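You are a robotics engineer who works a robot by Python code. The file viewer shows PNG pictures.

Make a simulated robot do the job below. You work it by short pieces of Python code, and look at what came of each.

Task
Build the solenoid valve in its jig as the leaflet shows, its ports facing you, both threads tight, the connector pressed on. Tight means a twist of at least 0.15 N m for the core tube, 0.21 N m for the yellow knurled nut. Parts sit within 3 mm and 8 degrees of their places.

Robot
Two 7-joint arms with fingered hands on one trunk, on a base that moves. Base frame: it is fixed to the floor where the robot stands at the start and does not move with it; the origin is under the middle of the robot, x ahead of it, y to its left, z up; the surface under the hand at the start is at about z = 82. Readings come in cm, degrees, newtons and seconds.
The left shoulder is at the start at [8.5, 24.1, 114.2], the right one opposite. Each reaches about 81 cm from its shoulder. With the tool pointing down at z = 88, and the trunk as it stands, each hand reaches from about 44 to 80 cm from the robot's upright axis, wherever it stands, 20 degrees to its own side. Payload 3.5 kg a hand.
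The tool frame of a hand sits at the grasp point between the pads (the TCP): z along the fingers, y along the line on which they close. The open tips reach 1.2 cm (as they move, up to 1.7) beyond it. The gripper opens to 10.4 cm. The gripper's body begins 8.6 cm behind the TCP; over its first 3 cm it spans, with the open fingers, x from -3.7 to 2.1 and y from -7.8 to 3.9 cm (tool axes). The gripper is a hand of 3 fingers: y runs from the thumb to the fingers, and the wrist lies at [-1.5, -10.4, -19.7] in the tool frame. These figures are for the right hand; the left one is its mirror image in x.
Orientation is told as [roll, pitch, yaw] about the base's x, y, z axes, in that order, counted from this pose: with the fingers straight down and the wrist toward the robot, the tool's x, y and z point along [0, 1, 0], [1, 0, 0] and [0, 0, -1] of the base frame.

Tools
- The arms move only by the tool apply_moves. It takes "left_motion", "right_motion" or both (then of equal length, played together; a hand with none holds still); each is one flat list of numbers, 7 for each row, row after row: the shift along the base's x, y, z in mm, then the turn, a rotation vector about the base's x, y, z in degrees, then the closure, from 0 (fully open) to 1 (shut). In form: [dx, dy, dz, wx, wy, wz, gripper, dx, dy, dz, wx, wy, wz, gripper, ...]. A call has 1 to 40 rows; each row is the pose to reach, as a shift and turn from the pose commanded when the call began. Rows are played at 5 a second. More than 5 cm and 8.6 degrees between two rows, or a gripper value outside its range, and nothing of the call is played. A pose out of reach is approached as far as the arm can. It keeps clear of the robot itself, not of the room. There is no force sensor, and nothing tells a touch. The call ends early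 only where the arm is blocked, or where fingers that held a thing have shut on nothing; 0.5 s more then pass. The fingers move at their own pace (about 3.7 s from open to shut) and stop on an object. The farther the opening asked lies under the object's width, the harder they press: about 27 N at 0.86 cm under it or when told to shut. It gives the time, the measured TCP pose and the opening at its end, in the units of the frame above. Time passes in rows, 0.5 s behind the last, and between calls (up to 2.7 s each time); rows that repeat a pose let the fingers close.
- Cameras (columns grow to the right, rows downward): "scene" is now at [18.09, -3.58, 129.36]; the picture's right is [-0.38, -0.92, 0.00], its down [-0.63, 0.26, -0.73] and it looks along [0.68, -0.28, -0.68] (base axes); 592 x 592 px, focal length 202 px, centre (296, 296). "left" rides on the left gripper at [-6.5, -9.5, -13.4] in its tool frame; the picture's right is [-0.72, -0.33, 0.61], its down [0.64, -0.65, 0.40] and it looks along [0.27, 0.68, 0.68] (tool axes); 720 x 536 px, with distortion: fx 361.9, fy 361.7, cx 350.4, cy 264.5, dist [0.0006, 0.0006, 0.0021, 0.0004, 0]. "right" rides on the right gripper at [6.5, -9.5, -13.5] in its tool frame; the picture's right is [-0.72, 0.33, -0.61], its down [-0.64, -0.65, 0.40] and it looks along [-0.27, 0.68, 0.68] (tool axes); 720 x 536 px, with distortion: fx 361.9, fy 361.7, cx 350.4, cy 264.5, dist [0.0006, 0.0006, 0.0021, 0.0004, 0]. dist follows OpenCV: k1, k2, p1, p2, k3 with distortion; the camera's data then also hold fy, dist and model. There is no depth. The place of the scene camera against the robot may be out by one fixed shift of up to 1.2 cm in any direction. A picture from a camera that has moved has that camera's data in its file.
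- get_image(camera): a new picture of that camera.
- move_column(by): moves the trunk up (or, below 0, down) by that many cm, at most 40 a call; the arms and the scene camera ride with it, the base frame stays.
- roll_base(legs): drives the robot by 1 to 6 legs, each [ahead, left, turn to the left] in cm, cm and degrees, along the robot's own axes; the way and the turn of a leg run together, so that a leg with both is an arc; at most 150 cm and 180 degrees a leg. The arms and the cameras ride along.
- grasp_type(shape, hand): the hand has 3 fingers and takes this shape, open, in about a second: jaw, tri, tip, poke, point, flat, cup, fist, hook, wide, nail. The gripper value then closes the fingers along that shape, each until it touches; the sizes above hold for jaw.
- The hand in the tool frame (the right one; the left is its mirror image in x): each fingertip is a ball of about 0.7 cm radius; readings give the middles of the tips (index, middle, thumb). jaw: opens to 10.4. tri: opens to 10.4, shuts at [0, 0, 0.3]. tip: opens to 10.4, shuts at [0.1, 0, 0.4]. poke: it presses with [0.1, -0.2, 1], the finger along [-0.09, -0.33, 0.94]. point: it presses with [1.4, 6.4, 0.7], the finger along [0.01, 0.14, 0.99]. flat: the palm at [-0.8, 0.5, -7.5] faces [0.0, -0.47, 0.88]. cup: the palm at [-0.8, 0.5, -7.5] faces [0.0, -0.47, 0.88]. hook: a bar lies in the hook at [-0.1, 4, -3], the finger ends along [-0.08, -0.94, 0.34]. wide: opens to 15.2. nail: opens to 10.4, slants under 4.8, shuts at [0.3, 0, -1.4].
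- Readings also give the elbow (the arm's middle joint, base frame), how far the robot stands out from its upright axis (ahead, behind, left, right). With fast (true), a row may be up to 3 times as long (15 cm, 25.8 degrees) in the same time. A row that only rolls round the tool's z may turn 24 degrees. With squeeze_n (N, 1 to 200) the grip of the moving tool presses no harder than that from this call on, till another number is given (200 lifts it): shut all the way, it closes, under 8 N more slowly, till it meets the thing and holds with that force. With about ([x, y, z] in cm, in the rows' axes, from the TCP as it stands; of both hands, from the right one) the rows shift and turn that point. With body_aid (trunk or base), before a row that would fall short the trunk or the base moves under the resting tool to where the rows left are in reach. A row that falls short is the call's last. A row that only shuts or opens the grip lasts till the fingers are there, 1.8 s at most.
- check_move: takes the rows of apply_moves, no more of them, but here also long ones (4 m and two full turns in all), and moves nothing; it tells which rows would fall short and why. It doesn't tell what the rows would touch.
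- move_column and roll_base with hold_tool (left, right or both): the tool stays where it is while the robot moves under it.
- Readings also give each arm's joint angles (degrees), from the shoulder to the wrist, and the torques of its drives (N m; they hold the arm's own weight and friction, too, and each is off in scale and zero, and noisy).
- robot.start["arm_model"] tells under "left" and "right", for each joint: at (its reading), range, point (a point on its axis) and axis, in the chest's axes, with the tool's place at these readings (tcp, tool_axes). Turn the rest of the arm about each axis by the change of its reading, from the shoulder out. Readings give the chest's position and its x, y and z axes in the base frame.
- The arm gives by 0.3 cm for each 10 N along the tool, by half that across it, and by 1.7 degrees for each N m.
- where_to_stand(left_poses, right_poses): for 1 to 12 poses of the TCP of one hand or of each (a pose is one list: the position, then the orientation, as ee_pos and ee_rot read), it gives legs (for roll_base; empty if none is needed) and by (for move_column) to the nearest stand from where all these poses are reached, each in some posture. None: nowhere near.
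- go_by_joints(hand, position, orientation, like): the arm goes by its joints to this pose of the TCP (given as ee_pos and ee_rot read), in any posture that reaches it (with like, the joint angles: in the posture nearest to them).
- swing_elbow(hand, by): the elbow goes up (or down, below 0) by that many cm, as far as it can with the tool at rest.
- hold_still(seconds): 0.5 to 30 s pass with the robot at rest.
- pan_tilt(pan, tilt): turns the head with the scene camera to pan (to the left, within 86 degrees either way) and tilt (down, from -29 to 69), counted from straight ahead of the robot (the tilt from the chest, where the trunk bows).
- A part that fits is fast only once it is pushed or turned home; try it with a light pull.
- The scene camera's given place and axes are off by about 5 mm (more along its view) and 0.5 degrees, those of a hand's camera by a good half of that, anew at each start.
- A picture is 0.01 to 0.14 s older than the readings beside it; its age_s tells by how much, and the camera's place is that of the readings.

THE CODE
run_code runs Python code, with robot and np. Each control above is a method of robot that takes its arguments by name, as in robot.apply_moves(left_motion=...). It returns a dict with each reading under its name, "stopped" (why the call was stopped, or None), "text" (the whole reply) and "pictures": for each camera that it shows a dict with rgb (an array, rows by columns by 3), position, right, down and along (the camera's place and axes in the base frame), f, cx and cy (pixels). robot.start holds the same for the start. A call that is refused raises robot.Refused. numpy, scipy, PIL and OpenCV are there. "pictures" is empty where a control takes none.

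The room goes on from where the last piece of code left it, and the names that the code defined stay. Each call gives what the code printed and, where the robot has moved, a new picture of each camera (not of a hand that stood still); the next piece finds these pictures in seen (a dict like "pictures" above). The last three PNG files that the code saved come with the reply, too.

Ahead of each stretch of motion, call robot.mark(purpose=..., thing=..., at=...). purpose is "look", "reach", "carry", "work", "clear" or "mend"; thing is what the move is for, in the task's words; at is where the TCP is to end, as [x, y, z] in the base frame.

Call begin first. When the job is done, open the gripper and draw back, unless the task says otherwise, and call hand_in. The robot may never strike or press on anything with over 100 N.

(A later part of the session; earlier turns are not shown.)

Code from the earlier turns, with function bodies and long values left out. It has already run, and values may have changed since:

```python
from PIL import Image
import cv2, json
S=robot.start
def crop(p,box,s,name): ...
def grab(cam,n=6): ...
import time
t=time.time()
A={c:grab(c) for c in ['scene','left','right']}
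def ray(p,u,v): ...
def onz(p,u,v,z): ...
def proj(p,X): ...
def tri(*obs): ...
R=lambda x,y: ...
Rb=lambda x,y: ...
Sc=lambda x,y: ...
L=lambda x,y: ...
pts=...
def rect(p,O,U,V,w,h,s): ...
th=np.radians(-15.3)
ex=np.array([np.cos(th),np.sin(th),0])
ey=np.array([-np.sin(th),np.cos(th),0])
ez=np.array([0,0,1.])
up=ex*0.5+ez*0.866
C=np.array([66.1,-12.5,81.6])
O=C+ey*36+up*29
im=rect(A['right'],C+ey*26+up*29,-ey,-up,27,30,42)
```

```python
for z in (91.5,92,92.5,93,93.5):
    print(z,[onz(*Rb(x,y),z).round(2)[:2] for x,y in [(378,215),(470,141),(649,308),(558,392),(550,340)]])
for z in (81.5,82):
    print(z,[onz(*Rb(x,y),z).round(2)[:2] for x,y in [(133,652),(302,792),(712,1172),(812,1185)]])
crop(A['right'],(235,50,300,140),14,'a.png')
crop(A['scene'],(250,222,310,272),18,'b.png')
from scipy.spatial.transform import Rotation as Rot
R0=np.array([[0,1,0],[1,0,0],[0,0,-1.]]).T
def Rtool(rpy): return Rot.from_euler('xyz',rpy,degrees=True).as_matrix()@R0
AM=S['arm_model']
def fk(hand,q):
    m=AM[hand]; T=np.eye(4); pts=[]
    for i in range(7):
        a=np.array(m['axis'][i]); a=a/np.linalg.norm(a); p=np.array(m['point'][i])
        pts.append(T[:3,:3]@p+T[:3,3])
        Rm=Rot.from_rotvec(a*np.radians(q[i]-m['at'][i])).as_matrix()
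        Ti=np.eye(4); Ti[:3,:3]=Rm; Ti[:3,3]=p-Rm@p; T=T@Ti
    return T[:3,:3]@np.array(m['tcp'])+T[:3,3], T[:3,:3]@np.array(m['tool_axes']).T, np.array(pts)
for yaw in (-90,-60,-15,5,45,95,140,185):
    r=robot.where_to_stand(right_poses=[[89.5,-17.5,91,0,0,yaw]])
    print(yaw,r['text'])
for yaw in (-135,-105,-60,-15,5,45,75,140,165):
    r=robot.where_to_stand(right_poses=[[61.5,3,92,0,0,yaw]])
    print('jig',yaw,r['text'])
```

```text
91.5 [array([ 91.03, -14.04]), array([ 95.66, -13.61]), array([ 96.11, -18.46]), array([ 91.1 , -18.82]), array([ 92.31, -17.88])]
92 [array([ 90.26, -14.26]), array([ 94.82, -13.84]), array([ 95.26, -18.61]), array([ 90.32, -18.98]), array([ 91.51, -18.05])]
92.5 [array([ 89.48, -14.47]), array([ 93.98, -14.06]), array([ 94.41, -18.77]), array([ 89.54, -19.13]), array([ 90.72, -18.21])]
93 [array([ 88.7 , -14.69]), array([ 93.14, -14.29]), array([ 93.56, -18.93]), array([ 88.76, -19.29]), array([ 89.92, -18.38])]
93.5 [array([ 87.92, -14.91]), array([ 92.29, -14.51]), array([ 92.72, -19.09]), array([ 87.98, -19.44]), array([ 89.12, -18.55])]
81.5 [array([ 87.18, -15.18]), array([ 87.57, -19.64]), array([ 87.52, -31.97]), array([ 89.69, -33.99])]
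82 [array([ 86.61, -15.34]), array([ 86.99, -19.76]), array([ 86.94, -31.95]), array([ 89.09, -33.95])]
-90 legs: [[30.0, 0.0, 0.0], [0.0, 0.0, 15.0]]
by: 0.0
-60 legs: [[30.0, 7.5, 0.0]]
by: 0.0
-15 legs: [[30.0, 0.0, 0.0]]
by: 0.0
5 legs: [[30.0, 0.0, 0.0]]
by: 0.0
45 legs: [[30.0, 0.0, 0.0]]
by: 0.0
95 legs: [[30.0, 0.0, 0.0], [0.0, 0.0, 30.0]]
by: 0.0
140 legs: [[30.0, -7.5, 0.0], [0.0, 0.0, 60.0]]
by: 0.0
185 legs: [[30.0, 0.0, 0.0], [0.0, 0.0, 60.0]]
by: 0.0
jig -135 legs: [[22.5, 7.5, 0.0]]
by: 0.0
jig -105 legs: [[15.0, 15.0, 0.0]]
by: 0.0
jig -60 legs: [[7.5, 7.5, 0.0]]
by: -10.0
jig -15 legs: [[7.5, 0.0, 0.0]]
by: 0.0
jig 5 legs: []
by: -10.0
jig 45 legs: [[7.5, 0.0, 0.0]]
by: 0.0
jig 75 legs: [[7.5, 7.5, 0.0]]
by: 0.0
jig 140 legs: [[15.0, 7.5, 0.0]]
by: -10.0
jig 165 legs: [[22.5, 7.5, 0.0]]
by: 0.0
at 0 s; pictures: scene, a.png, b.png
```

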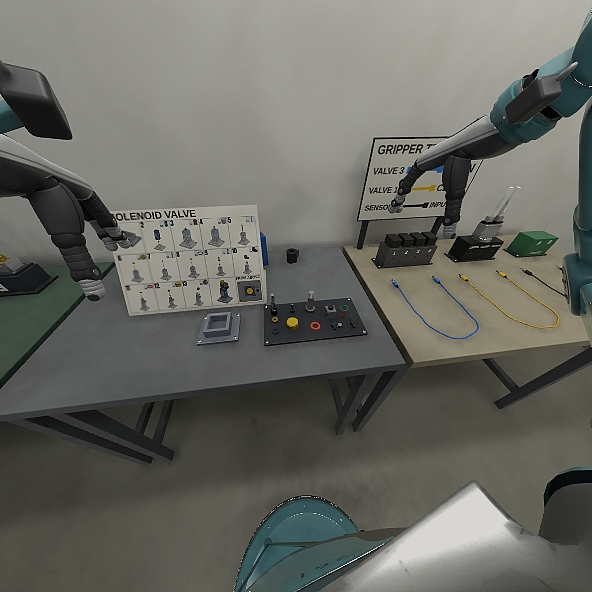

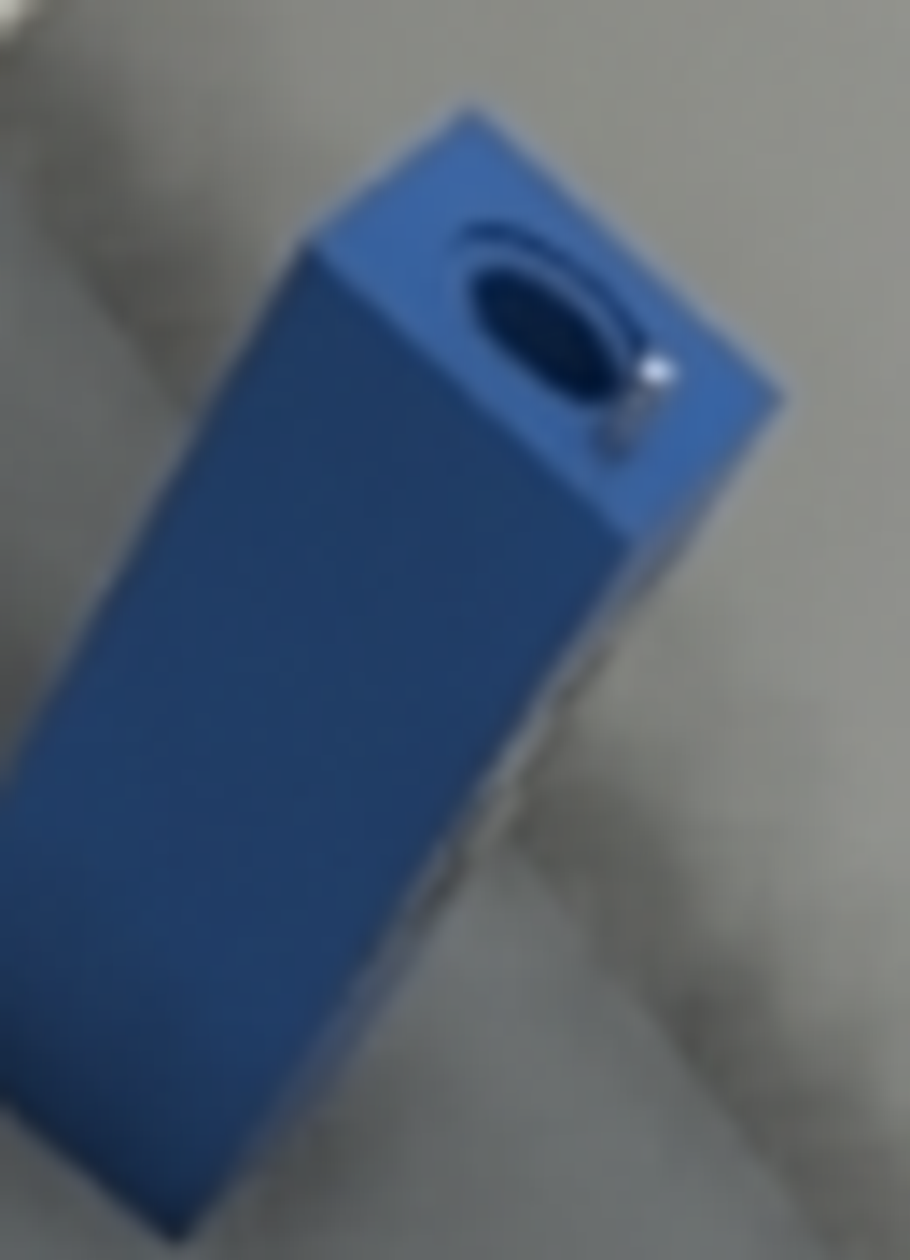

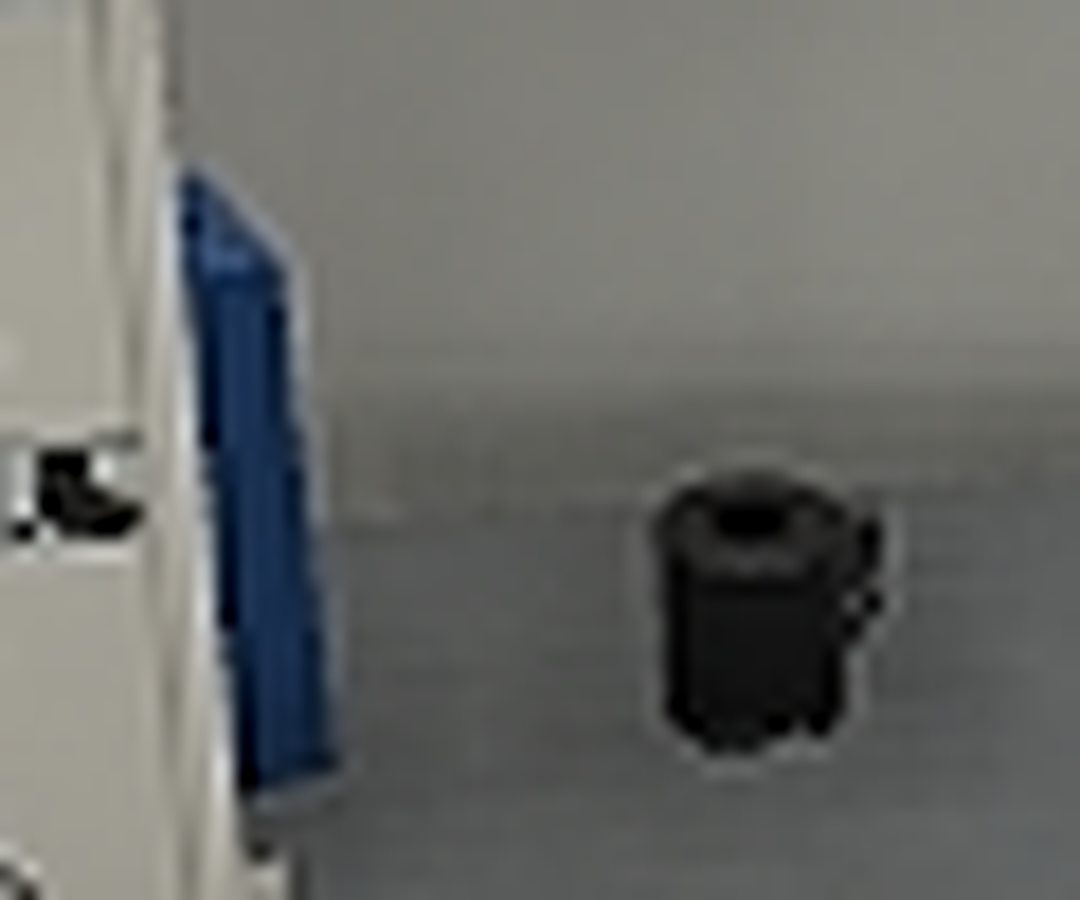

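```python
from scipy.optimize import least_squares
def Rz(a): return Rot.from_euler('z',a,degrees=True).as_matrix()
def chest_pose(bx,by,hd,dz=0):
    bow=max(0,10.4*(1-dz/20.))
    Rc=Rz(hd)@Rot.from_euler('y',bow,degrees=True).as_matrix()
    return np.array([bx,by,114.55+dz])+Rz(hd)@np.array([35.8*np.sin(np.radians(bow)),0,0]),Rc
def rodr(a,t):
    K=np.array([[0,-a[2],a[1]],[a[2],0,-a[0]],[-a[1],a[0],0]]); return np.eye(3)+np.sin(t)*K+(1-np.cos(t))*K@K
_M={h:(np.array(AM[h]['axis'])/np.linalg.norm(AM[h]['axis'],axis=1)[:,None],np.array(AM[h]['point']),np.array(AM[h]['at']),np.array(AM[h]['range']),np.array(AM[h]['tcp']),np.array(AM[h]['tool_axes']).T) for h in AM}
def fkj(hand,q):
    ax,pt,at,rg,tcp,ta=_M[hand]; Rm=np.eye(3); t=np.zeros(3); P=[];Ax=[]
    for i in range(7):
        P.append(Rm@pt[i]+t); Ax.append(Rm@ax[i])
        Ri=rodr(ax[i],np.radians(q[i]-at[i])); t=t+Rm@(pt[i]-Ri@pt[i]); Rm=Rm@Ri
    x=Rm@tcp+t; P=np.array(P); Ax=np.array(Ax)
    return x,Rm@ta,P,np.vstack([np.cross(Ax,x-P).T,20*Ax.T])
def ik(hand,pos,Rt,cp,q0,it=60):
    c,Rc=cp; pos=Rc.T@(np.asarray(pos)-c); Rt=Rc.T@Rt; rg=_M[hand][3]; q=np.array(q0,float)
    mid=rg.mean(1); half=(rg[:,1]-rg[:,0])/2
    for k in range(it):
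        x,Rm,P,J=fkj(hand,q); e=np.r_[pos-x,20*Rot.from_matrix(Rt@Rm.T).as_rotvec()]
        Jp=J.T@np.linalg.inv(J@J.T+0.5*np.eye(6))
        g=-((q-mid)/half)**5*0.3 if k<it-8 else np.zeros(7)
        dq=np.degrees(Jp@e+(np.eye(7)-Jp@J)@g); m=np.abs(dq).max()
        q=np.clip(q+dq*min(1,15/max(m,1e-9)),rg[:,0],rg[:,1])
    x,Rm,P,J=fkj(hand,q); e=np.linalg.norm(np.r_[pos-x,20*Rot.from_matrix(Rt@Rm.T).as_rotvec()])
    return q,e,np.minimum(q-rg[:,0],rg[:,1]-q).min(),(P@Rc.T+c)
q0=np.array(S['right_joint angles'])
np.set_printoptions(suppress=True,precision=2,linewidth=170)
for st in [(20,-2,25),(22,5,25),(19,-2,35)]:
    print('stand',st,'gap to edge',round(40.8-np.dot(st[:2],ex[:2]),1))
    for nm,pos,yaw,dz in [('body',(89.7,-17.3,92),93,0),('body up',(88,-24,104),85,0),('coil',(86.6,-29.5,85),60,0),('jig body',(61.5,3,93),-15,0),('jig body hi',(61.5,3,104),-15,0),('white',(48,-29,83),-15,0),('white',(48,-29,83),-15,20),('white',(48,-29,83),30,20),('spool',(60,-13,89),-15,20),('jig',(61.5,3,104),-15,20)]:
        q,e,m,P=ik('right',pos,Rtool([0,0,yaw]),chest_pose(*st,dz),q0)
        print(' ',nm,dz,q.round(0),round(e,2),round(m),'elbow',P[3].round(0))
    for dz in (10,20,30):
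        out=[]
        for sg in (1,-1):
            q=ik('right',(61.5,3,100),Rtool([0,0,30]),chest_pose(*st,dz),q0)[0]; y=30
            while abs(y)<300:
                q,e,m,P=ik('right',(61.5,3,100),Rtool([0,0,y+sg*10]),chest_pose(*st,dz),q,20)
                if e>0.1: break
                y+=sg*10
            out.append(y)
        print('  yaw range',dz,out)
```

```text
stand (20, -2, 25) gap to edge 21.0
  body 0 [ 79.  55. -52.  53. 103. -88. -73.] 0.0 27 elbow [ 65. -33. 109.]
  body up 0 [ 98.  66. -63.  58. 110. -95. -63.] 0.0 20 elbow [ 62. -38. 115.]
  coil 0 [ 26.  67.  -4.  75.  93. -71. -51.] 0.0 44 elbow [ 55. -43. 103.]
  jig body 0 [ 122.   21. -113.  134.   76.  -98.  151.] 0.0 10 elbow [ 66. -16. 124.]
  jig body hi 0 [ 141.   25. -106.  131.   95.  -97.  138.] 0.0 13 elbow [ 62. -20. 132.]
  white 0 [-66. -23.  36. 144.  25. -52.  10.] 17.43 0 elbow [  9. -22. 105.]
  white 20 [-53.   6.  11. 123. -17. -43.  51.] 0.0 13 elbow [ 13. -35. 114.]
  white 20 [-47.  -2.  32. 117.  51. -48. -50.] 0.0 19 elbow [ 14. -32. 112.]
  spool 20 [ -4.  36. -36. 122. -11. -91.  84.] 0.0 22 elbow [ 39. -38. 109.]
  jig 20 [  86.   25. -107.  118.   51. -102.  136.] 0.0 13 elbow [ 62. -20. 132.]
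  yaw range 10 [270, -50]
  yaw range 20 [260, -60]
  yaw range 30 [250, -80]
stand (22, 5, 25) gap to edge 20.9
  body 0 [ 74.  64. -49.  56. 107. -91. -79.] 0.0 24 elbow [ 64. -31. 109.]
  body up 0 [  99.   73.  -64.   55.  112. -100.  -71.] 0.0 15 elbow [ 62. -34. 115.]
  coil 0 [ 13.  69.  11.  69.  97. -75. -61.] 0.0 40 elbow [ 55. -37. 104.]
  jig body 0 [ 122.   32. -114.  144.   74. -102.  155.] 3.56 0 elbow [ 69. -15. 123.]
  jig body hi 0 [ 144.   37. -104.  144.   98. -100.  141.] 0.82 0 elbow [ 64. -19. 131.]
  white 0 [-50. -23.  70. 144.  57. -64. -12.] 6.63 0 elbow [ 14. -15.  99.]
  white 20 [-53.  -7.  31. 120.  14. -34.  13.] 0.0 13 elbow [ 13. -23. 114.]
  white 20 [-43.  -6.  50. 111.  63. -60. -68.] 0.0 17 elbow [ 16. -23. 111.]
  spool 20 [ -6.  58. -46. 129.  -5. -85. 103.] 0.0 15 elbow [ 45. -38. 117.]
  jig 20 [  82.   37. -107.  133.   46. -107.  137.] 0.0 8 elbow [ 64. -20. 130.]
  yaw range 10 [30, 30]
  yaw range 20 [280, -10]
  yaw range 30 [270, -80]
stand (19, -2, 35) gap to edge 21.9
  body 0 [ 63.  70. -37.  60. 107. -88. -74.] 0.0 27 elbow [ 65. -33. 109.]
  body up 0 [ 85.  81. -48.  61. 110. -98. -64.] 0.0 17 elbow [ 62. -37. 114.]
  coil 0 [ -7.  64.  34.  76.  92. -75. -55.] 0.0 40 elbow [ 55. -40. 102.]
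  jig body 0 [ 122.   35. -115.  143.   76. -102.  155.] 0.0 1 elbow [ 69. -15. 123.]
  jig body hi 0 [ 143.   37. -109.  139.   97. -102.  142.] 0.0 5 elbow [ 65. -19. 131.]
  white 0 [-66. -23.  49. 144.  38. -48.   9.] 9.98 0 elbow [ 12. -25. 106.]
  white 20 [-59.  -4.  19. 123. -15. -37.  50.] 0.0 7 elbow [ 14. -34. 116.]
  white 20 [-51. -10.  41. 116.  58. -46. -56.] 0.0 13 elbow [ 15. -30. 114.]
  spool 20 [-10.  49. -36. 127.  -7. -92. 100.] 0.0 17 elbow [ 46. -39. 113.]
  jig 20 [  84.   37. -107.  125.   51. -105.  140.] 0.0 10 elbow [ 65. -19. 131.]
  yaw range 10 [30, 30]
  yaw range 20 [270, -50]
  yaw range 30 [270, -80]
at 0 s; pictures: none, as the robot has not moved
```

```python
o,d=ray(A['scene'],256.4,204.2); n=np.cross(ey,up); print('leaflet top right',o+d*((C-o)@n)/(d@n))
tt=np.radians(22); V=np.array([[np.sin(tt),-(1-np.cos(tt))],[1-np.cos(tt),np.sin(tt)]])/tt
al=np.linalg.solve(V,[19,-4.5]); print(al)
robot.mark(purpose='reach',thing='valve body',at=[73,-22,114.8])
r=robot.roll_base(legs=[[float(al[0]),float(al[1]),22.0]])
print(r['text']); last=r
```

```text
leaflet top right [ 80.86 -16.55 108.12]
[17.9  -8.09]
time: 1.9
left_ee_pos: [59.46, 23.56, 114.44]
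left_ee_rot: [0.1, -0.1, 22.0]
left_gripper_width: 10.38
left_shape: jaw
left_fingertips: [[-0.55, 5.8, 0.3], [1.03, 5.94, 0.38], [0.04, -5.92, 0.16]]
left_joint angles: [107.4, 27.2, -56.9, 111.6, 70.0, -115.2, 72.1]
left_joint torques: [9.52, -0.89, 6.73, -1.1, -0.43, 0.28, 0.15]
left_elbow: [38.74, 41.95, 119.26]
right_ee_pos: [72.62, -22.32, 114.83]
right_ee_rot: [0.0, 0.1, 22.2]
right_gripper_width: 10.38
right_shape: jaw
right_fingertips: [[0.62, 5.76, 0.35], [-1.12, 5.87, 0.41], [-0.01, -5.9, 0.23]]
right_joint angles: [80.4, 65.2, -17.3, 118.3, 79.1, -115.2, 36.6]
right_joint torques: [8.53, 2.7, 3.52, -1.73, -0.36, 0.46, -0.02]
right_elbow: [58.15, -43.62, 112.26]
trunk travel left (down, up): [-24.0, 51.4]
robot x, y, heading: [18.37, -4.66, 22.0]
stands out: [55.8, 24.0, 42.8, 58.7]
chest position: [24.87, -2.08, 114.54]
chest axes: [[0.9118, 0.3687, -0.181], [-0.3749, 0.9271, -0.0001], [0.1677, 0.0679, 0.9835]]
head pan, tilt: [-22.4, 43.1]
at 2 s; pictures: scene, right, left
```

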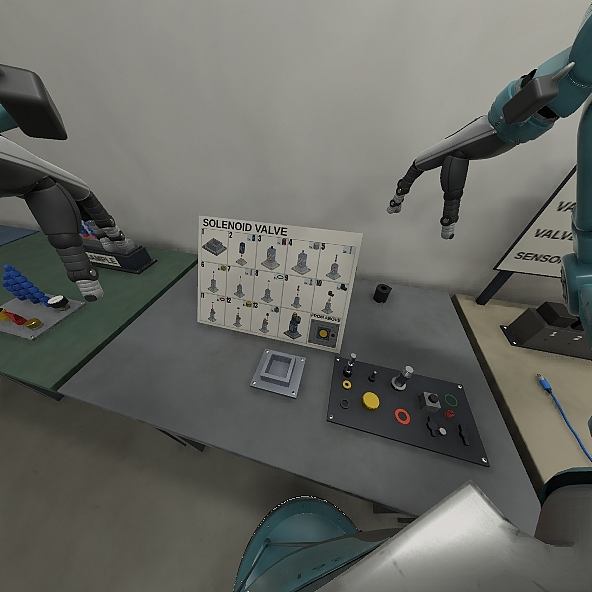

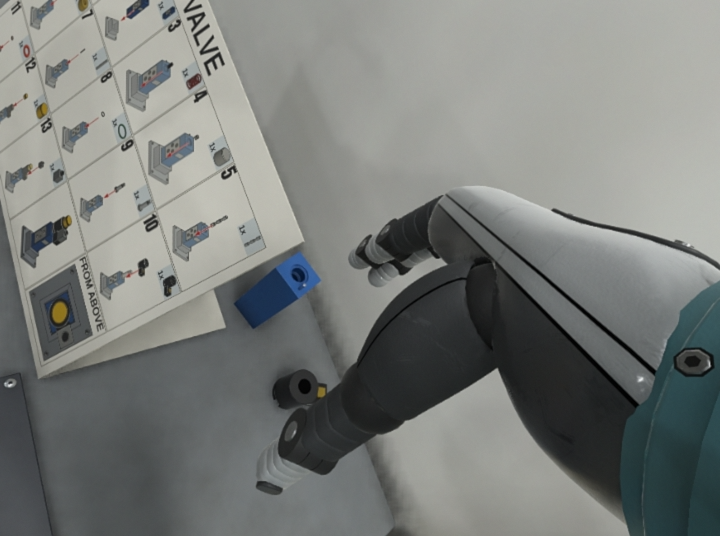

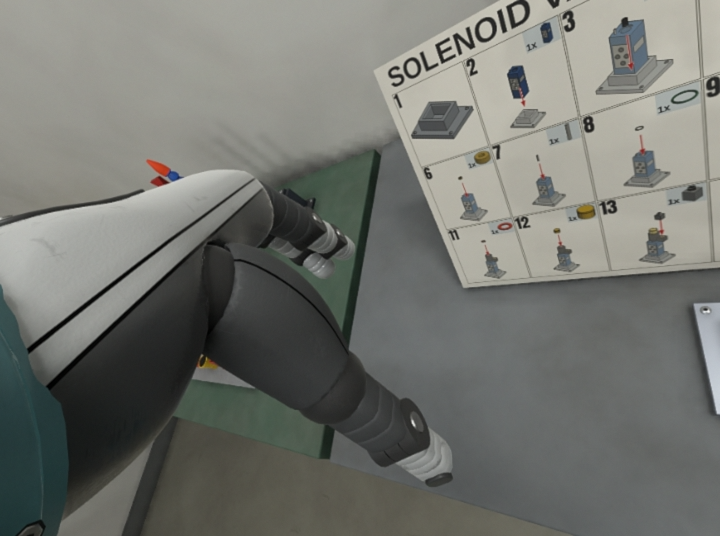

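```python
B={c:grab(c,4) for c in ['scene','left','right']}
from PIL import ImageDraw
def zoom(p,c,h,name,s=None,marks=None,curves=None,gain=None):
    # c: pixel centre or 3D point ; grid labelled in pixel coords (pixel centres = integers)
    if len(c)==3: c=proj(p,c)[0]
    hw,hh=(h,h) if np.isscalar(h) else h
    x0=int(round(c[0]-hw)); y0=int(round(c[1]-hh)); s=s or max(1,int(1000/(2*max(hw,hh))))
    a=np.asarray(p['rgb'])
    if gain: a=(255*(a/255.)**gain).astype(np.uint8)
    im=Image.fromarray(a).crop((x0,y0,x0+2*hw,y0+2*hh)).resize((2*hw*s,2*hh*s),Image.BICUBIC)
    d=ImageDraw.Draw(im); T=lambda uv:((uv[0]-x0+.5)*s,(uv[1]-y0+.5)*s)
    for m in (marks if marks is not None else []):
        u,v=T(proj(p,m)[0] if len(m)==3 else m); d.line([u-5,v,u+5,v],fill=(255,0,255)); d.line([u,v-5,u,v+5],fill=(255,0,255))
    cols=[(255,0,255),(0,255,255),(255,255,0),(0,255,0),(255,128,0)]
    for i,cv in enumerate(curves or []):
        d.line([T(q) for q in proj(p,cv)],fill=cols[i%5])
    im.save(name); print(name,'origin',x0,y0,'scale',s)
    return lambda x,y:(p,x0+x/s-.5,y0+y/s-.5)
Z1=zoom(B['right'],(278,290),50,'a.png')
Z2=zoom(B['right'],(300,390),40,'b.png',gain=0.6)
im=rect(B['right'],C+ey*27+up*29,-ey,-up,28,30,42); Image.fromarray(im).save('c.png')
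for c in B: print({k:v for k,v in B[c].items() if k in('position','right','down','along')})
```

```text
a.png origin 228 240 scale 10
b.png origin 260 350 scale 12
{'position': array([ 36.93,  -1.04, 129.35]), 'right': array([-0.01, -1.  ,  0.  ]), 'down': array([-0.68,  0.  , -0.73]), 'along': array([ 0.73, -0.  , -0.68])}
{'position': array([ 53.02,  13.89, 128.07]), 'right': array([-0.03, -0.79, -0.61]), 'down': array([-0.85,  0.35, -0.4 ]), 'along': array([ 0.53,  0.5 , -0.68])}
{'position': array([ 61.38, -19.72, 128.25]), 'right': array([ 0.57, -0.54,  0.61]), 'down': array([-0.37, -0.84, -0.4 ]), 'along': array([ 0.73,  0.01, -0.68])}
at 2 s; pictures: a.png, b.png, c.png
```

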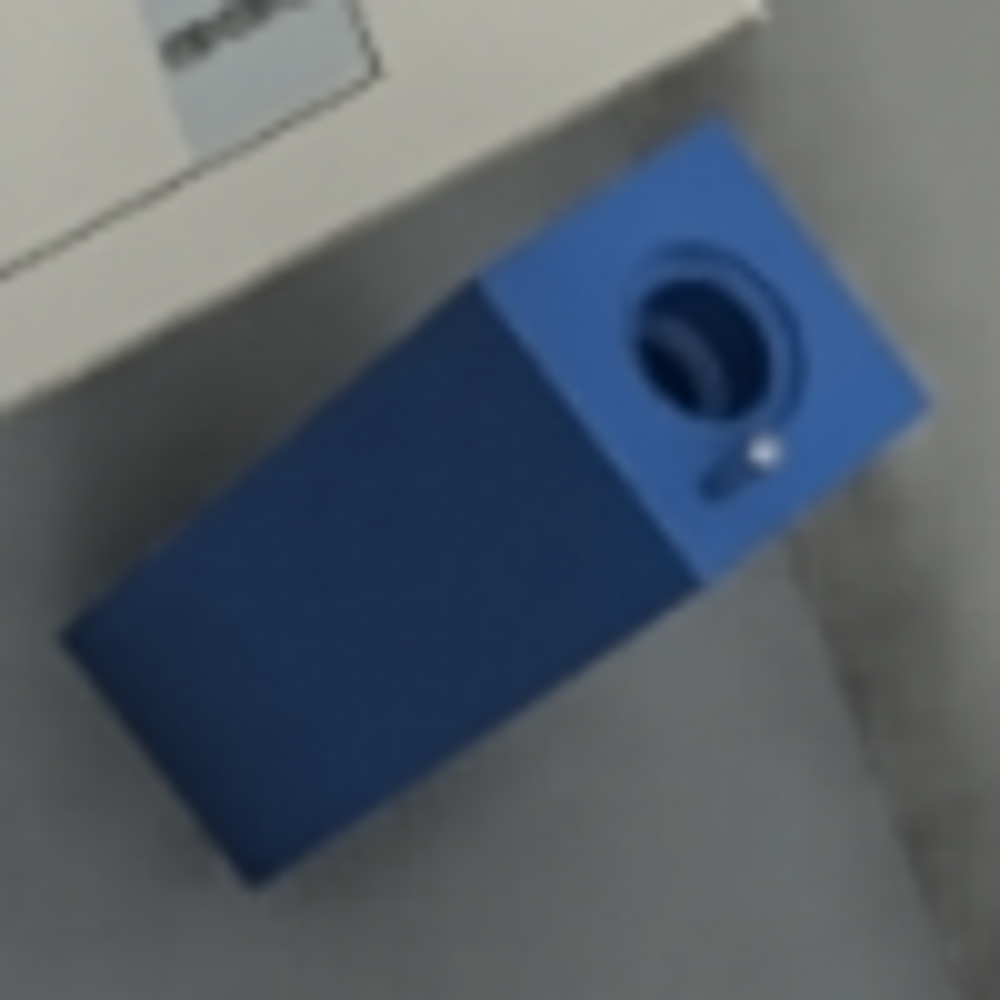

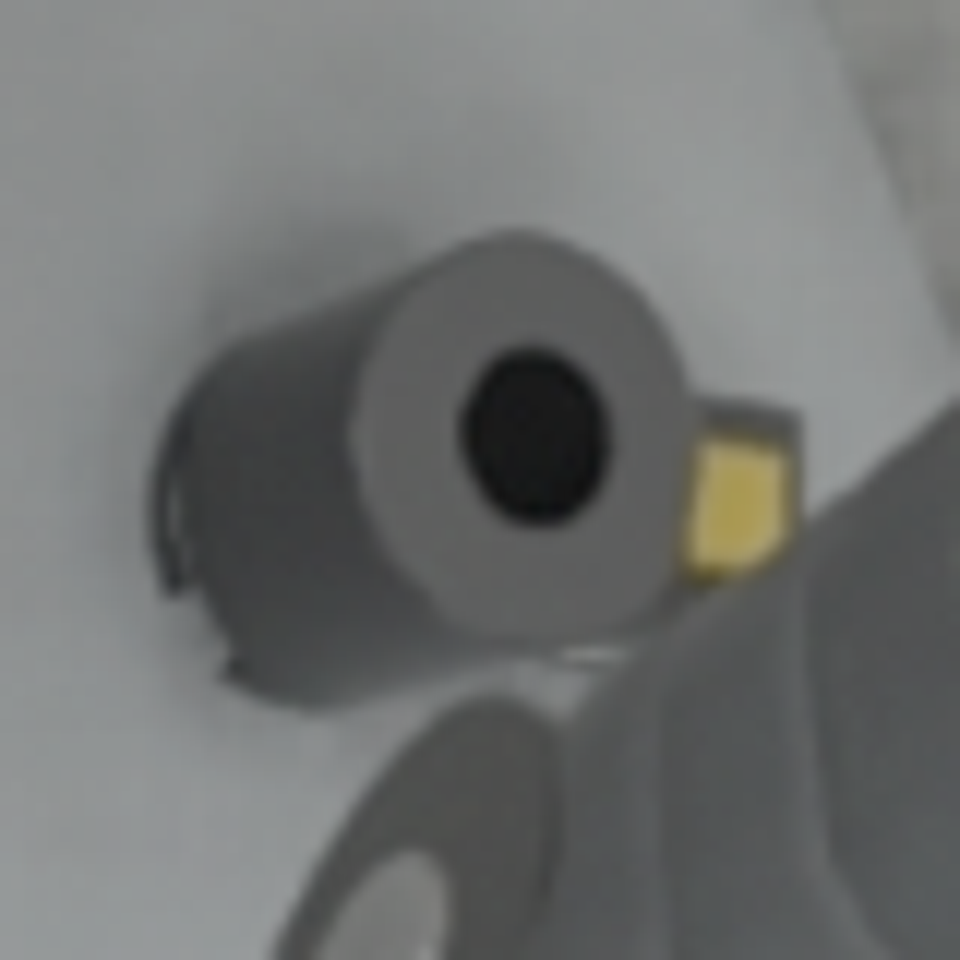

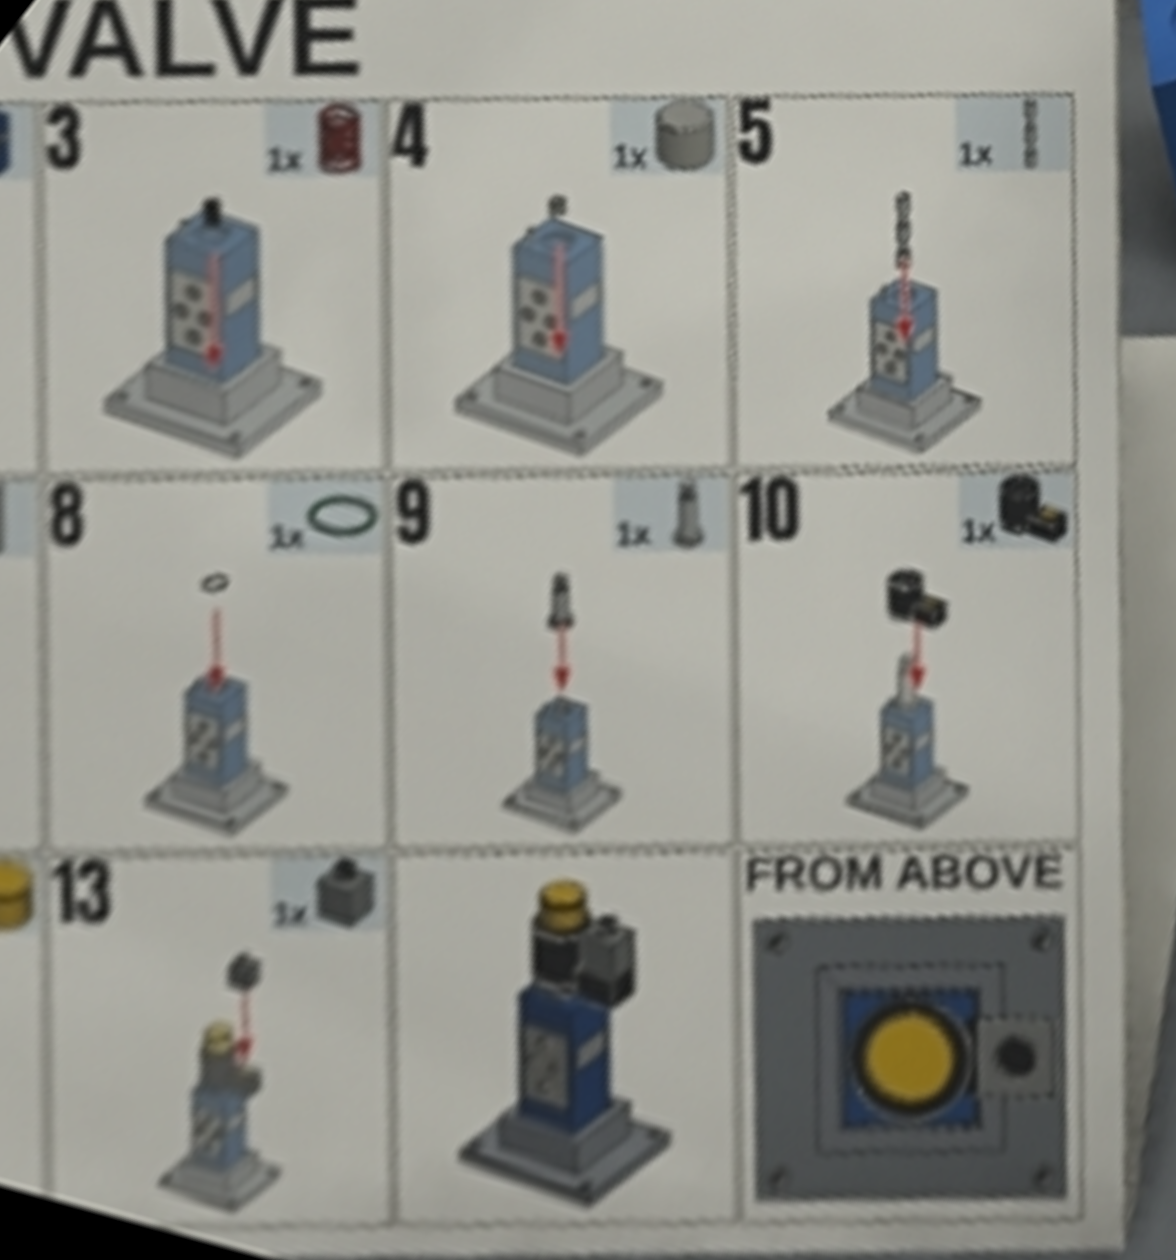

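```python
bodyobs={'t_nl':[Rb(378,215),Z1(478,277)],'t_fl':[Rb(470,141),Z1(718,112)],'t_fr':[Rb(649,308),Z1(935,404)],'t_nr':[Rb(558,392),Z1(705,585)],'b_nl':[Rb(133,652),Z1(58,637)],'b_nr':[Rb(302,792),Z1(253,892)],'pin':[Rb(576,292),Z1(764,451)],'coil':[Rb(719,995),Z2(535,435)],
'leafc':[R(612,178),(B['right'],38.5,378)],'stand':[Rb(146,773),(B['right'],226,327)],'scr':[R(537,181),(B['right'],10.5,383)]}
for k,o in bodyobs.items(): print(k,*tri(*o))
print(tri((A['scene'],256.4,204.2),(B['right'],304,241),(B['scene'],363,232.5)))
class Hand:
    def __init__(s,name,pos,rpy,g=0): s.n=name; s.p=np.array(pos,float); s.R=Rtool(rpy); s.g=g
    def rpy(s): return Rot.from_matrix(s.R@R0.T).as_euler('xyz',degrees=True)
RH=Hand('right',last['right_ee_pos'],[0,0,22.1]); LH=Hand('left',last['left_ee_pos'],[0,0,22.0])
def gw(w): return float(np.clip(1-w/10.38,0,1))
def path(H,wps,step=4.0,ang=8.0,blend=True,ease=True):
    # wps: list of (pos, rpy, g); returns smooth list of poses
    P=[np.r_[H.p,H.rpy(),H.g]]
    for p,o,g in wps:
        prev=P[-1]; o=prev[3:6] if o is None else (np.array([0,0,o],float) if np.isscalar(o) else np.array(o,float))
        P.append(np.r_[prev[:3] if p is None else p,o,prev[6] if g is None else g])
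    P=np.array(P)
    P[0,5]+=360*np.round((getattr(H,'yaw',P[0,5])-P[0,5])/360)
    Ls=[max(np.linalg.norm(b[:3]-a[:3])/step,np.linalg.norm(b[3:6]-a[3:6])/ang,1e-3) for a,b in zip(P,P[1:])]
    s=np.r_[0,np.cumsum(Ls)]; T=s[-1]
    f=lambda u:np.array([np.interp(u,s,P[:,i]) for i in range(7)])
    if ease and T>1.5:
        n=int(np.ceil(T+1.3)); w=np.ones(n); w[0]=.55; w[-1]=.35; w[-2]=min(w[-2],.8); us=np.cumsum(w)/w.sum()*T
    else:
        n=int(np.ceil(T-1e-6)); us=np.arange(1,n+1)/n*T
    out=[]
    for u in us:
        h=min(0.7,u,T-u) if blend else 0
        out.append(np.mean([f(u+k) for k in np.linspace(-h,h,7)],0))
    return out
def rows_of(H,poses):
    rows=[]
    for q in poses:
        rv=Rot.from_matrix(Rtool(q[3:6])@H.R.T).as_rotvec(degrees=True)
        rows+=list((q[:3]-H.p)*10)+list(rv)+[float(np.clip(q[6],0,1))]
    return [float(x) for x in rows]
LOG=[]
def play(H,poses,H2=None,poses2=None,quiet=False,**kw):
    global last
    a={H.n+'_motion':rows_of(H,poses)}
    if H2: a[H2.n+'_motion']=rows_of(H2,poses2)
    r=robot.apply_moves(**a,**kw); last=r
    for h,ps in ((H,poses),(H2,poses2)):
        if h is None: continue
        q=ps[-1]; h.p=q[:3].copy(); h.R=Rtool(q[3:6]); h.g=q[6]; h.yaw=q[5]
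        LOG.append((h.n,q.copy(),r))
        if not quiet or r['stopped']: print(h.n,'t',r['time'],'cmd',q.round(2),'\n   meas',r[h.n+'_ee_pos'],r[h.n+'_ee_rot'],'w',r[h.n+'_gripper_width'],'\n   tips',r[h.n+'_fingertips'],'\n   q',r[h.n+'_joint angles'],'tq',r[h.n+'_joint torques'],'elbow',r[h.n+'_elbow'])
    if r['stopped']: print('STOPPED',r['stopped']); raise RuntimeError(r['text'])
    return r
def go(H,wps,step=4.0,ang=8.0,blend=True,ease=True,**kw): return play(H,path(H,wps,step,ang,blend,ease),**kw)
def chk(H,wps,step=4.0,ang=8.0):
    ps=path(H,wps,step,ang); r=robot.check_move(**{H.n+'_motion':rows_of(H,ps)}); print(len(ps),r['text']); return r
chk(RH,[((80,-28,113),55,None),((89.3,-23,106),88,None),((89.3,-17.5,100),93,gw(8)),((89.3,-17.5,91.5),93,None)]);
```

```text
t_nl [ 87.46 -14.98  93.77] [0.07, 0.07]
t_fl [ 92.27 -14.45  93.49] [0.06, 0.06]
t_fr [ 92.61 -19.08  93.54] [0.04, 0.04]
t_nr [ 88.   -19.42  93.48] [0.02, 0.02]
b_nl [ 87.35 -15.06  81.32] [0.07, 0.07]
b_nr [ 87.74 -19.56  81.32] [0.05, 0.05]
pin [ 88.69 -18.51  94.94] [0.05, 0.05]
coil [ 86.77 -29.41  86.12] [0.02, 0.02]
leafc [ 65.83 -12.4   81.77] [0.12, 0.12]
stand [ 84.4  -17.38  81.61] [0.02, 0.02]
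scr [ 63.98 -11.72  82.25] [0.1, 0.1]
(array([ 79.63, -16.29, 108.68]), [0.14, 0.06, 0.13])
14 every row is in reach
right fingertips at the last pose, as now bent (base frame): [[88.4, -11.7, 91.2], [90.1, -11.5, 91.1], [89.6, -23.3, 91.3]]
at 2 s; pictures: scene
```

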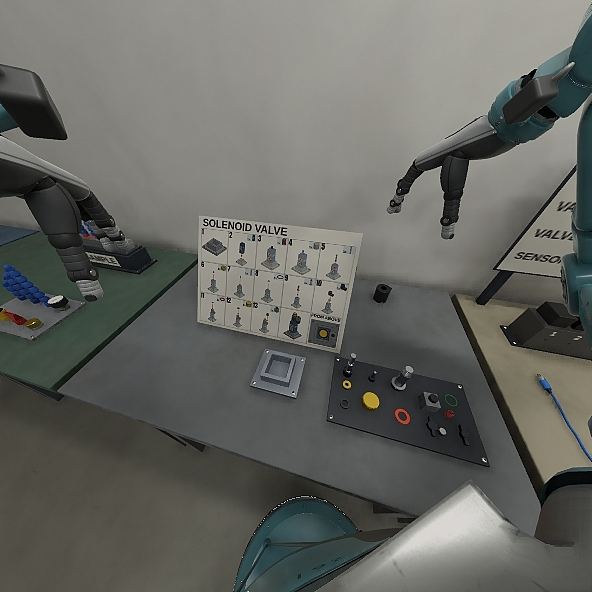

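```python
print('back edge ex',[round(onz(B['right'],u,v,81.5)@ex,1) for u,v in [(312,308),(335,365),(392,524)]])
from scipy.ndimage import gaussian_filter as gf
def hp(im):
    g=im.astype(float).mean(2); return (gf(g,1.5)-gf(g,7))/np.maximum(gf(g,7),1)
def wall(p,e,y0,z0,w,h): return rect(p,ex*e+ey*y0+ez*z0,-ey,-ez,w,h,4)
ims=[]
for p in (A['right'],B['right'],A['scene'],B['scene']):
    im=wall(p,103,25,135,70,55); ims.append(np.clip(128+hp(im)*9000,0,255).astype(np.uint8))
Image.fromarray(np.vstack([np.hstack(ims[:2]),np.hstack(ims[2:])])).resize((1120,880)).save('a.png')
Z=zoom(B['scene'],(460,300),60,'b.png',gain=0.8)
Z=zoom(B['right'],(380,476),60,'c.png',gain=0.8)
```

```text
back edge ex [np.float64(100.7), np.float64(101.0), np.float64(100.4)]
b.png origin 400 240 scale 8
c.png origin 320 416 scale 8
at 2 s; pictures: a.png, b.png, c.png
```

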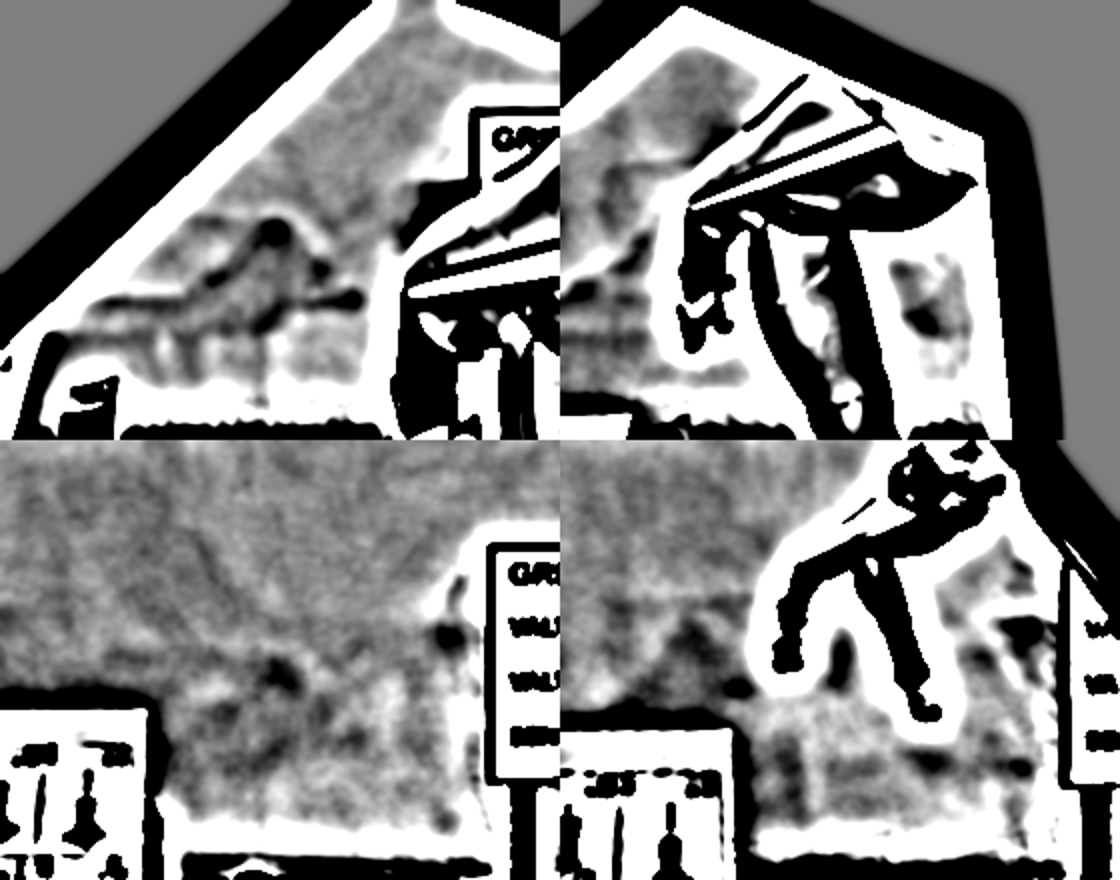

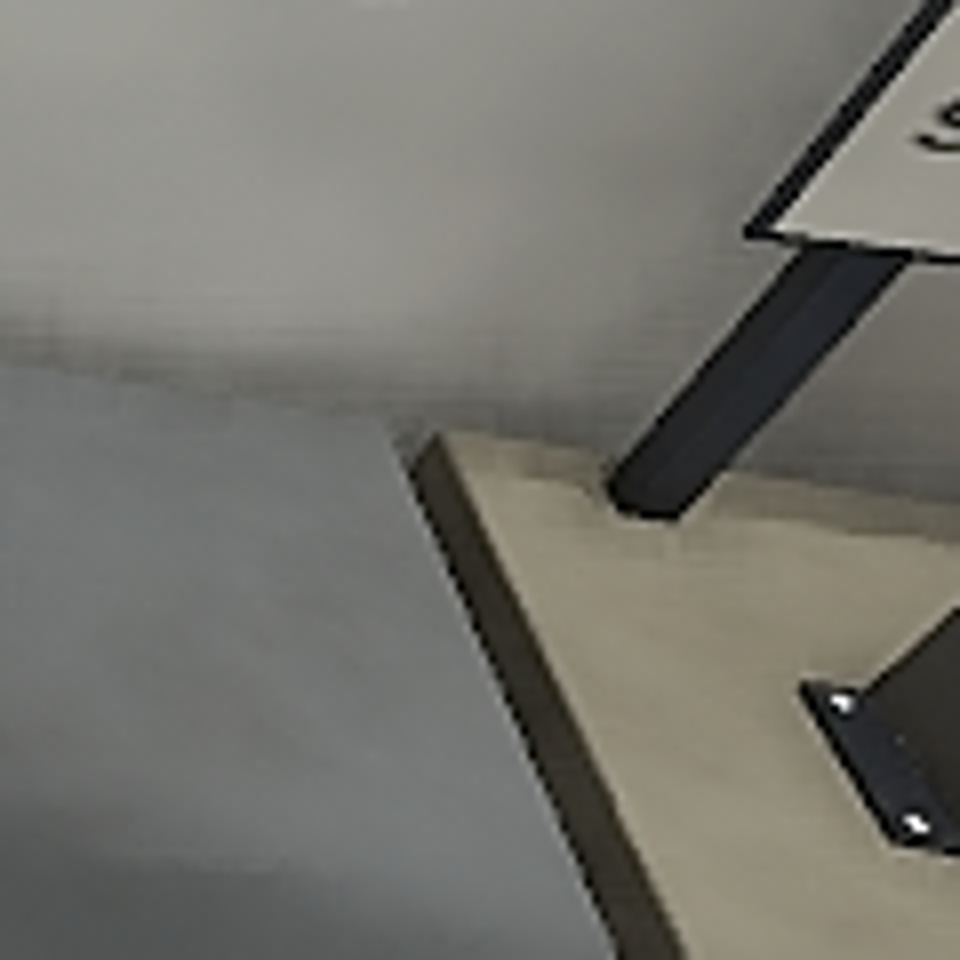

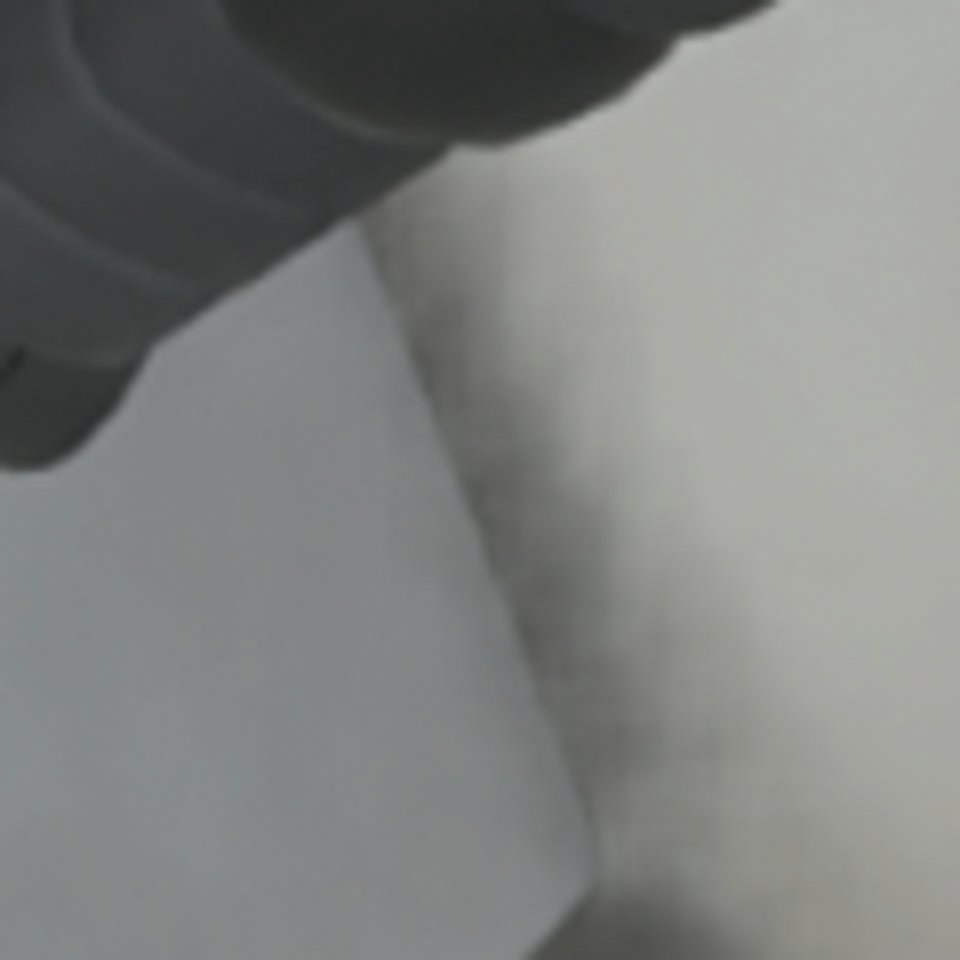

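```python
RH.yaw=22.1
wp=[((81,-27,112),(-5,0,55),gw(9.5)),((88.3,-22,105),(-12,0,88),gw(8.2)),((89.5,-17.1,97.5),(-12,0,95),gw(7.5))]
r=chk(RH,wp+[((89.85,-17.0,91.8),None,None)])
if 'every row' in r['text']:
    robot.mark(purpose='reach',thing='valve body',at=[89.85,-17.0,91.8])
    go(RH,wp)
    V1=grab('right',3)
    print({k:np.round(v,4).tolist() for k,v in V1.items() if k in('position','right','down','along')})
    Z1=zoom(V1,(90,-17,90),130,'a.png',marks=[tri(*o)[0] for o in bodyobs.values()])
```

```text
14 every row is in reach
right fingertips at the last pose, as now bent (base frame): [[88.8, -11.2, 91.4], [90.5, -11.0, 91.6], [90.4, -22.8, 91.6]]
right t 4.7 cmd [ 89.5  -17.1   97.5  -12.     0.    95.     0.28] 
   meas [89.39, -17.08, 97.5] [-11.8, 0.0, 95.0] w 7.7 
   tips [[0.61, 4.44, 0.31], [-1.05, 4.47, 0.41], [0.02, -4.42, 0.37]] 
   q [75.1, 46.4, -30.9, 63.6, 85.5, -91.7, -69.5] tq [12.84, 3.65, 4.31, 1.84, 0.47, 0.45, 0.09] elbow [62.69, -35.17, 106.96]
{'position': [81.25, -27.3, 109.42], 'right': [0.5484, 0.3759, 0.747], 'down': [0.7636, -0.5892, -0.2641], 'along': [0.3408, 0.7152, -0.6101]}
a.png origin 125 228 scale 3
at 5 s; pictures: scene, right, a.png
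```

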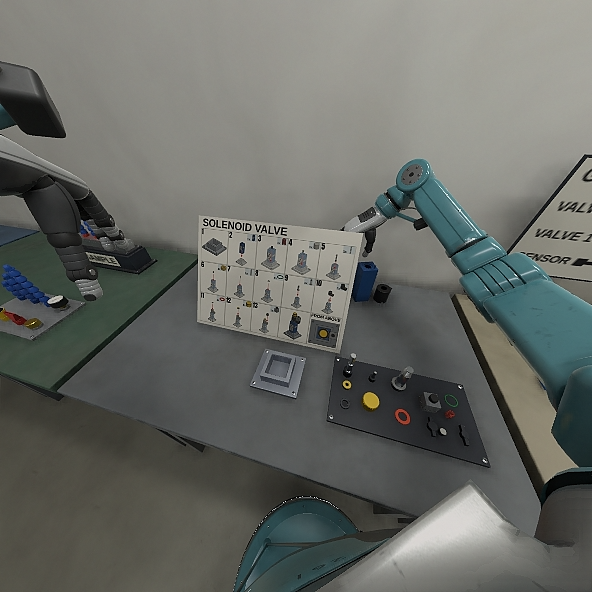

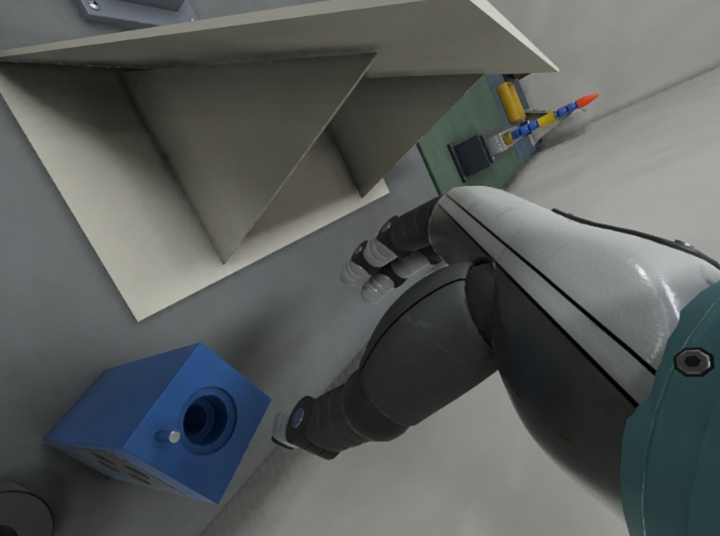

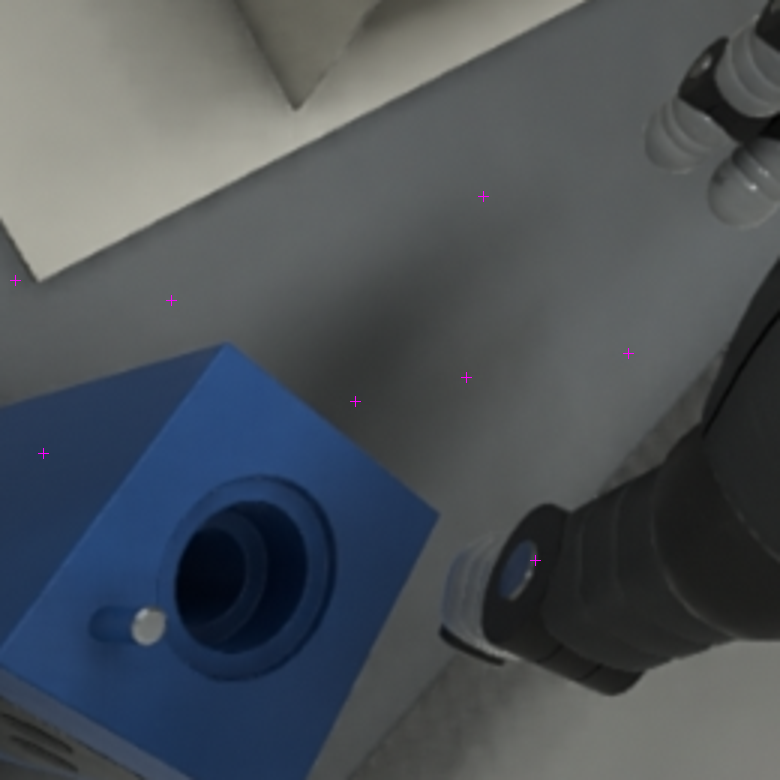

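```python
V1s=grab('scene',3)
Z1=zoom(V1,(155,425),(125,100),'a.png',s=5,gain=0.7)
Z2=zoom(V1s,(368,280),35,'b.png',gain=0.7)
d=np.abs(V1s['rgb'].astype(float)-B['scene']['rgb']).max(2)
Image.fromarray(np.clip(d*4,0,255).astype(np.uint8)).resize((1184,1184)).save('c.png')
print(last['text'])
```

```text
a.png origin 30 325 scale 5
b.png origin 333 245 scale 14
time: 4.7
left_ee_pos: [59.46, 23.53, 114.48]
left_ee_rot: [0.1, -0.1, 22.0]
left_gripper_width: 10.38
left_shape: jaw
left_fingertips: [[-0.55, 5.8, 0.3], [1.03, 5.94, 0.38], [0.04, -5.92, 0.16]]
left_joint angles: [107.6, 27.2, -56.9, 111.6, 70.1, -115.3, 72.1]
left_joint torques: [8.94, -0.48, 6.66, -0.46, -0.45, 0.31, 0.2]
left_elbow: [38.44, 41.91, 119.5]
right_ee_pos: [89.39, -17.08, 97.5]
right_ee_rot: [-11.8, 0.0, 95.0]
right_gripper_width: 7.7
right_shape: jaw
right_fingertips: [[0.61, 4.44, 0.31], [-1.05, 4.47, 0.41], [0.02, -4.42, 0.37]]
right_joint angles: [75.1, 46.4, -30.9, 63.6, 85.5, -91.7, -69.5]
right_joint torques: [12.84, 3.65, 4.31, 1.84, 0.47, 0.45, 0.09]
right_elbow: [62.69, -35.17, 106.96]
right joints allow a turn about the tool's z of: [140.0, -40.0]
trunk travel left (down, up): [-24.0, 51.4]
robot x, y, heading: [18.42, -4.67, 22.0]
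stands out: [64.4, 24.0, 42.8, 53.4]
chest position: [24.87, -2.05, 114.45]
chest axes: [[0.9116, 0.369, -0.1813], [-0.3752, 0.9269, 0.0], [0.168, 0.068, 0.9834]]
head pan, tilt: [-22.4, 43.1]
at 5 s; pictures: a.png, b.png, c.png
```

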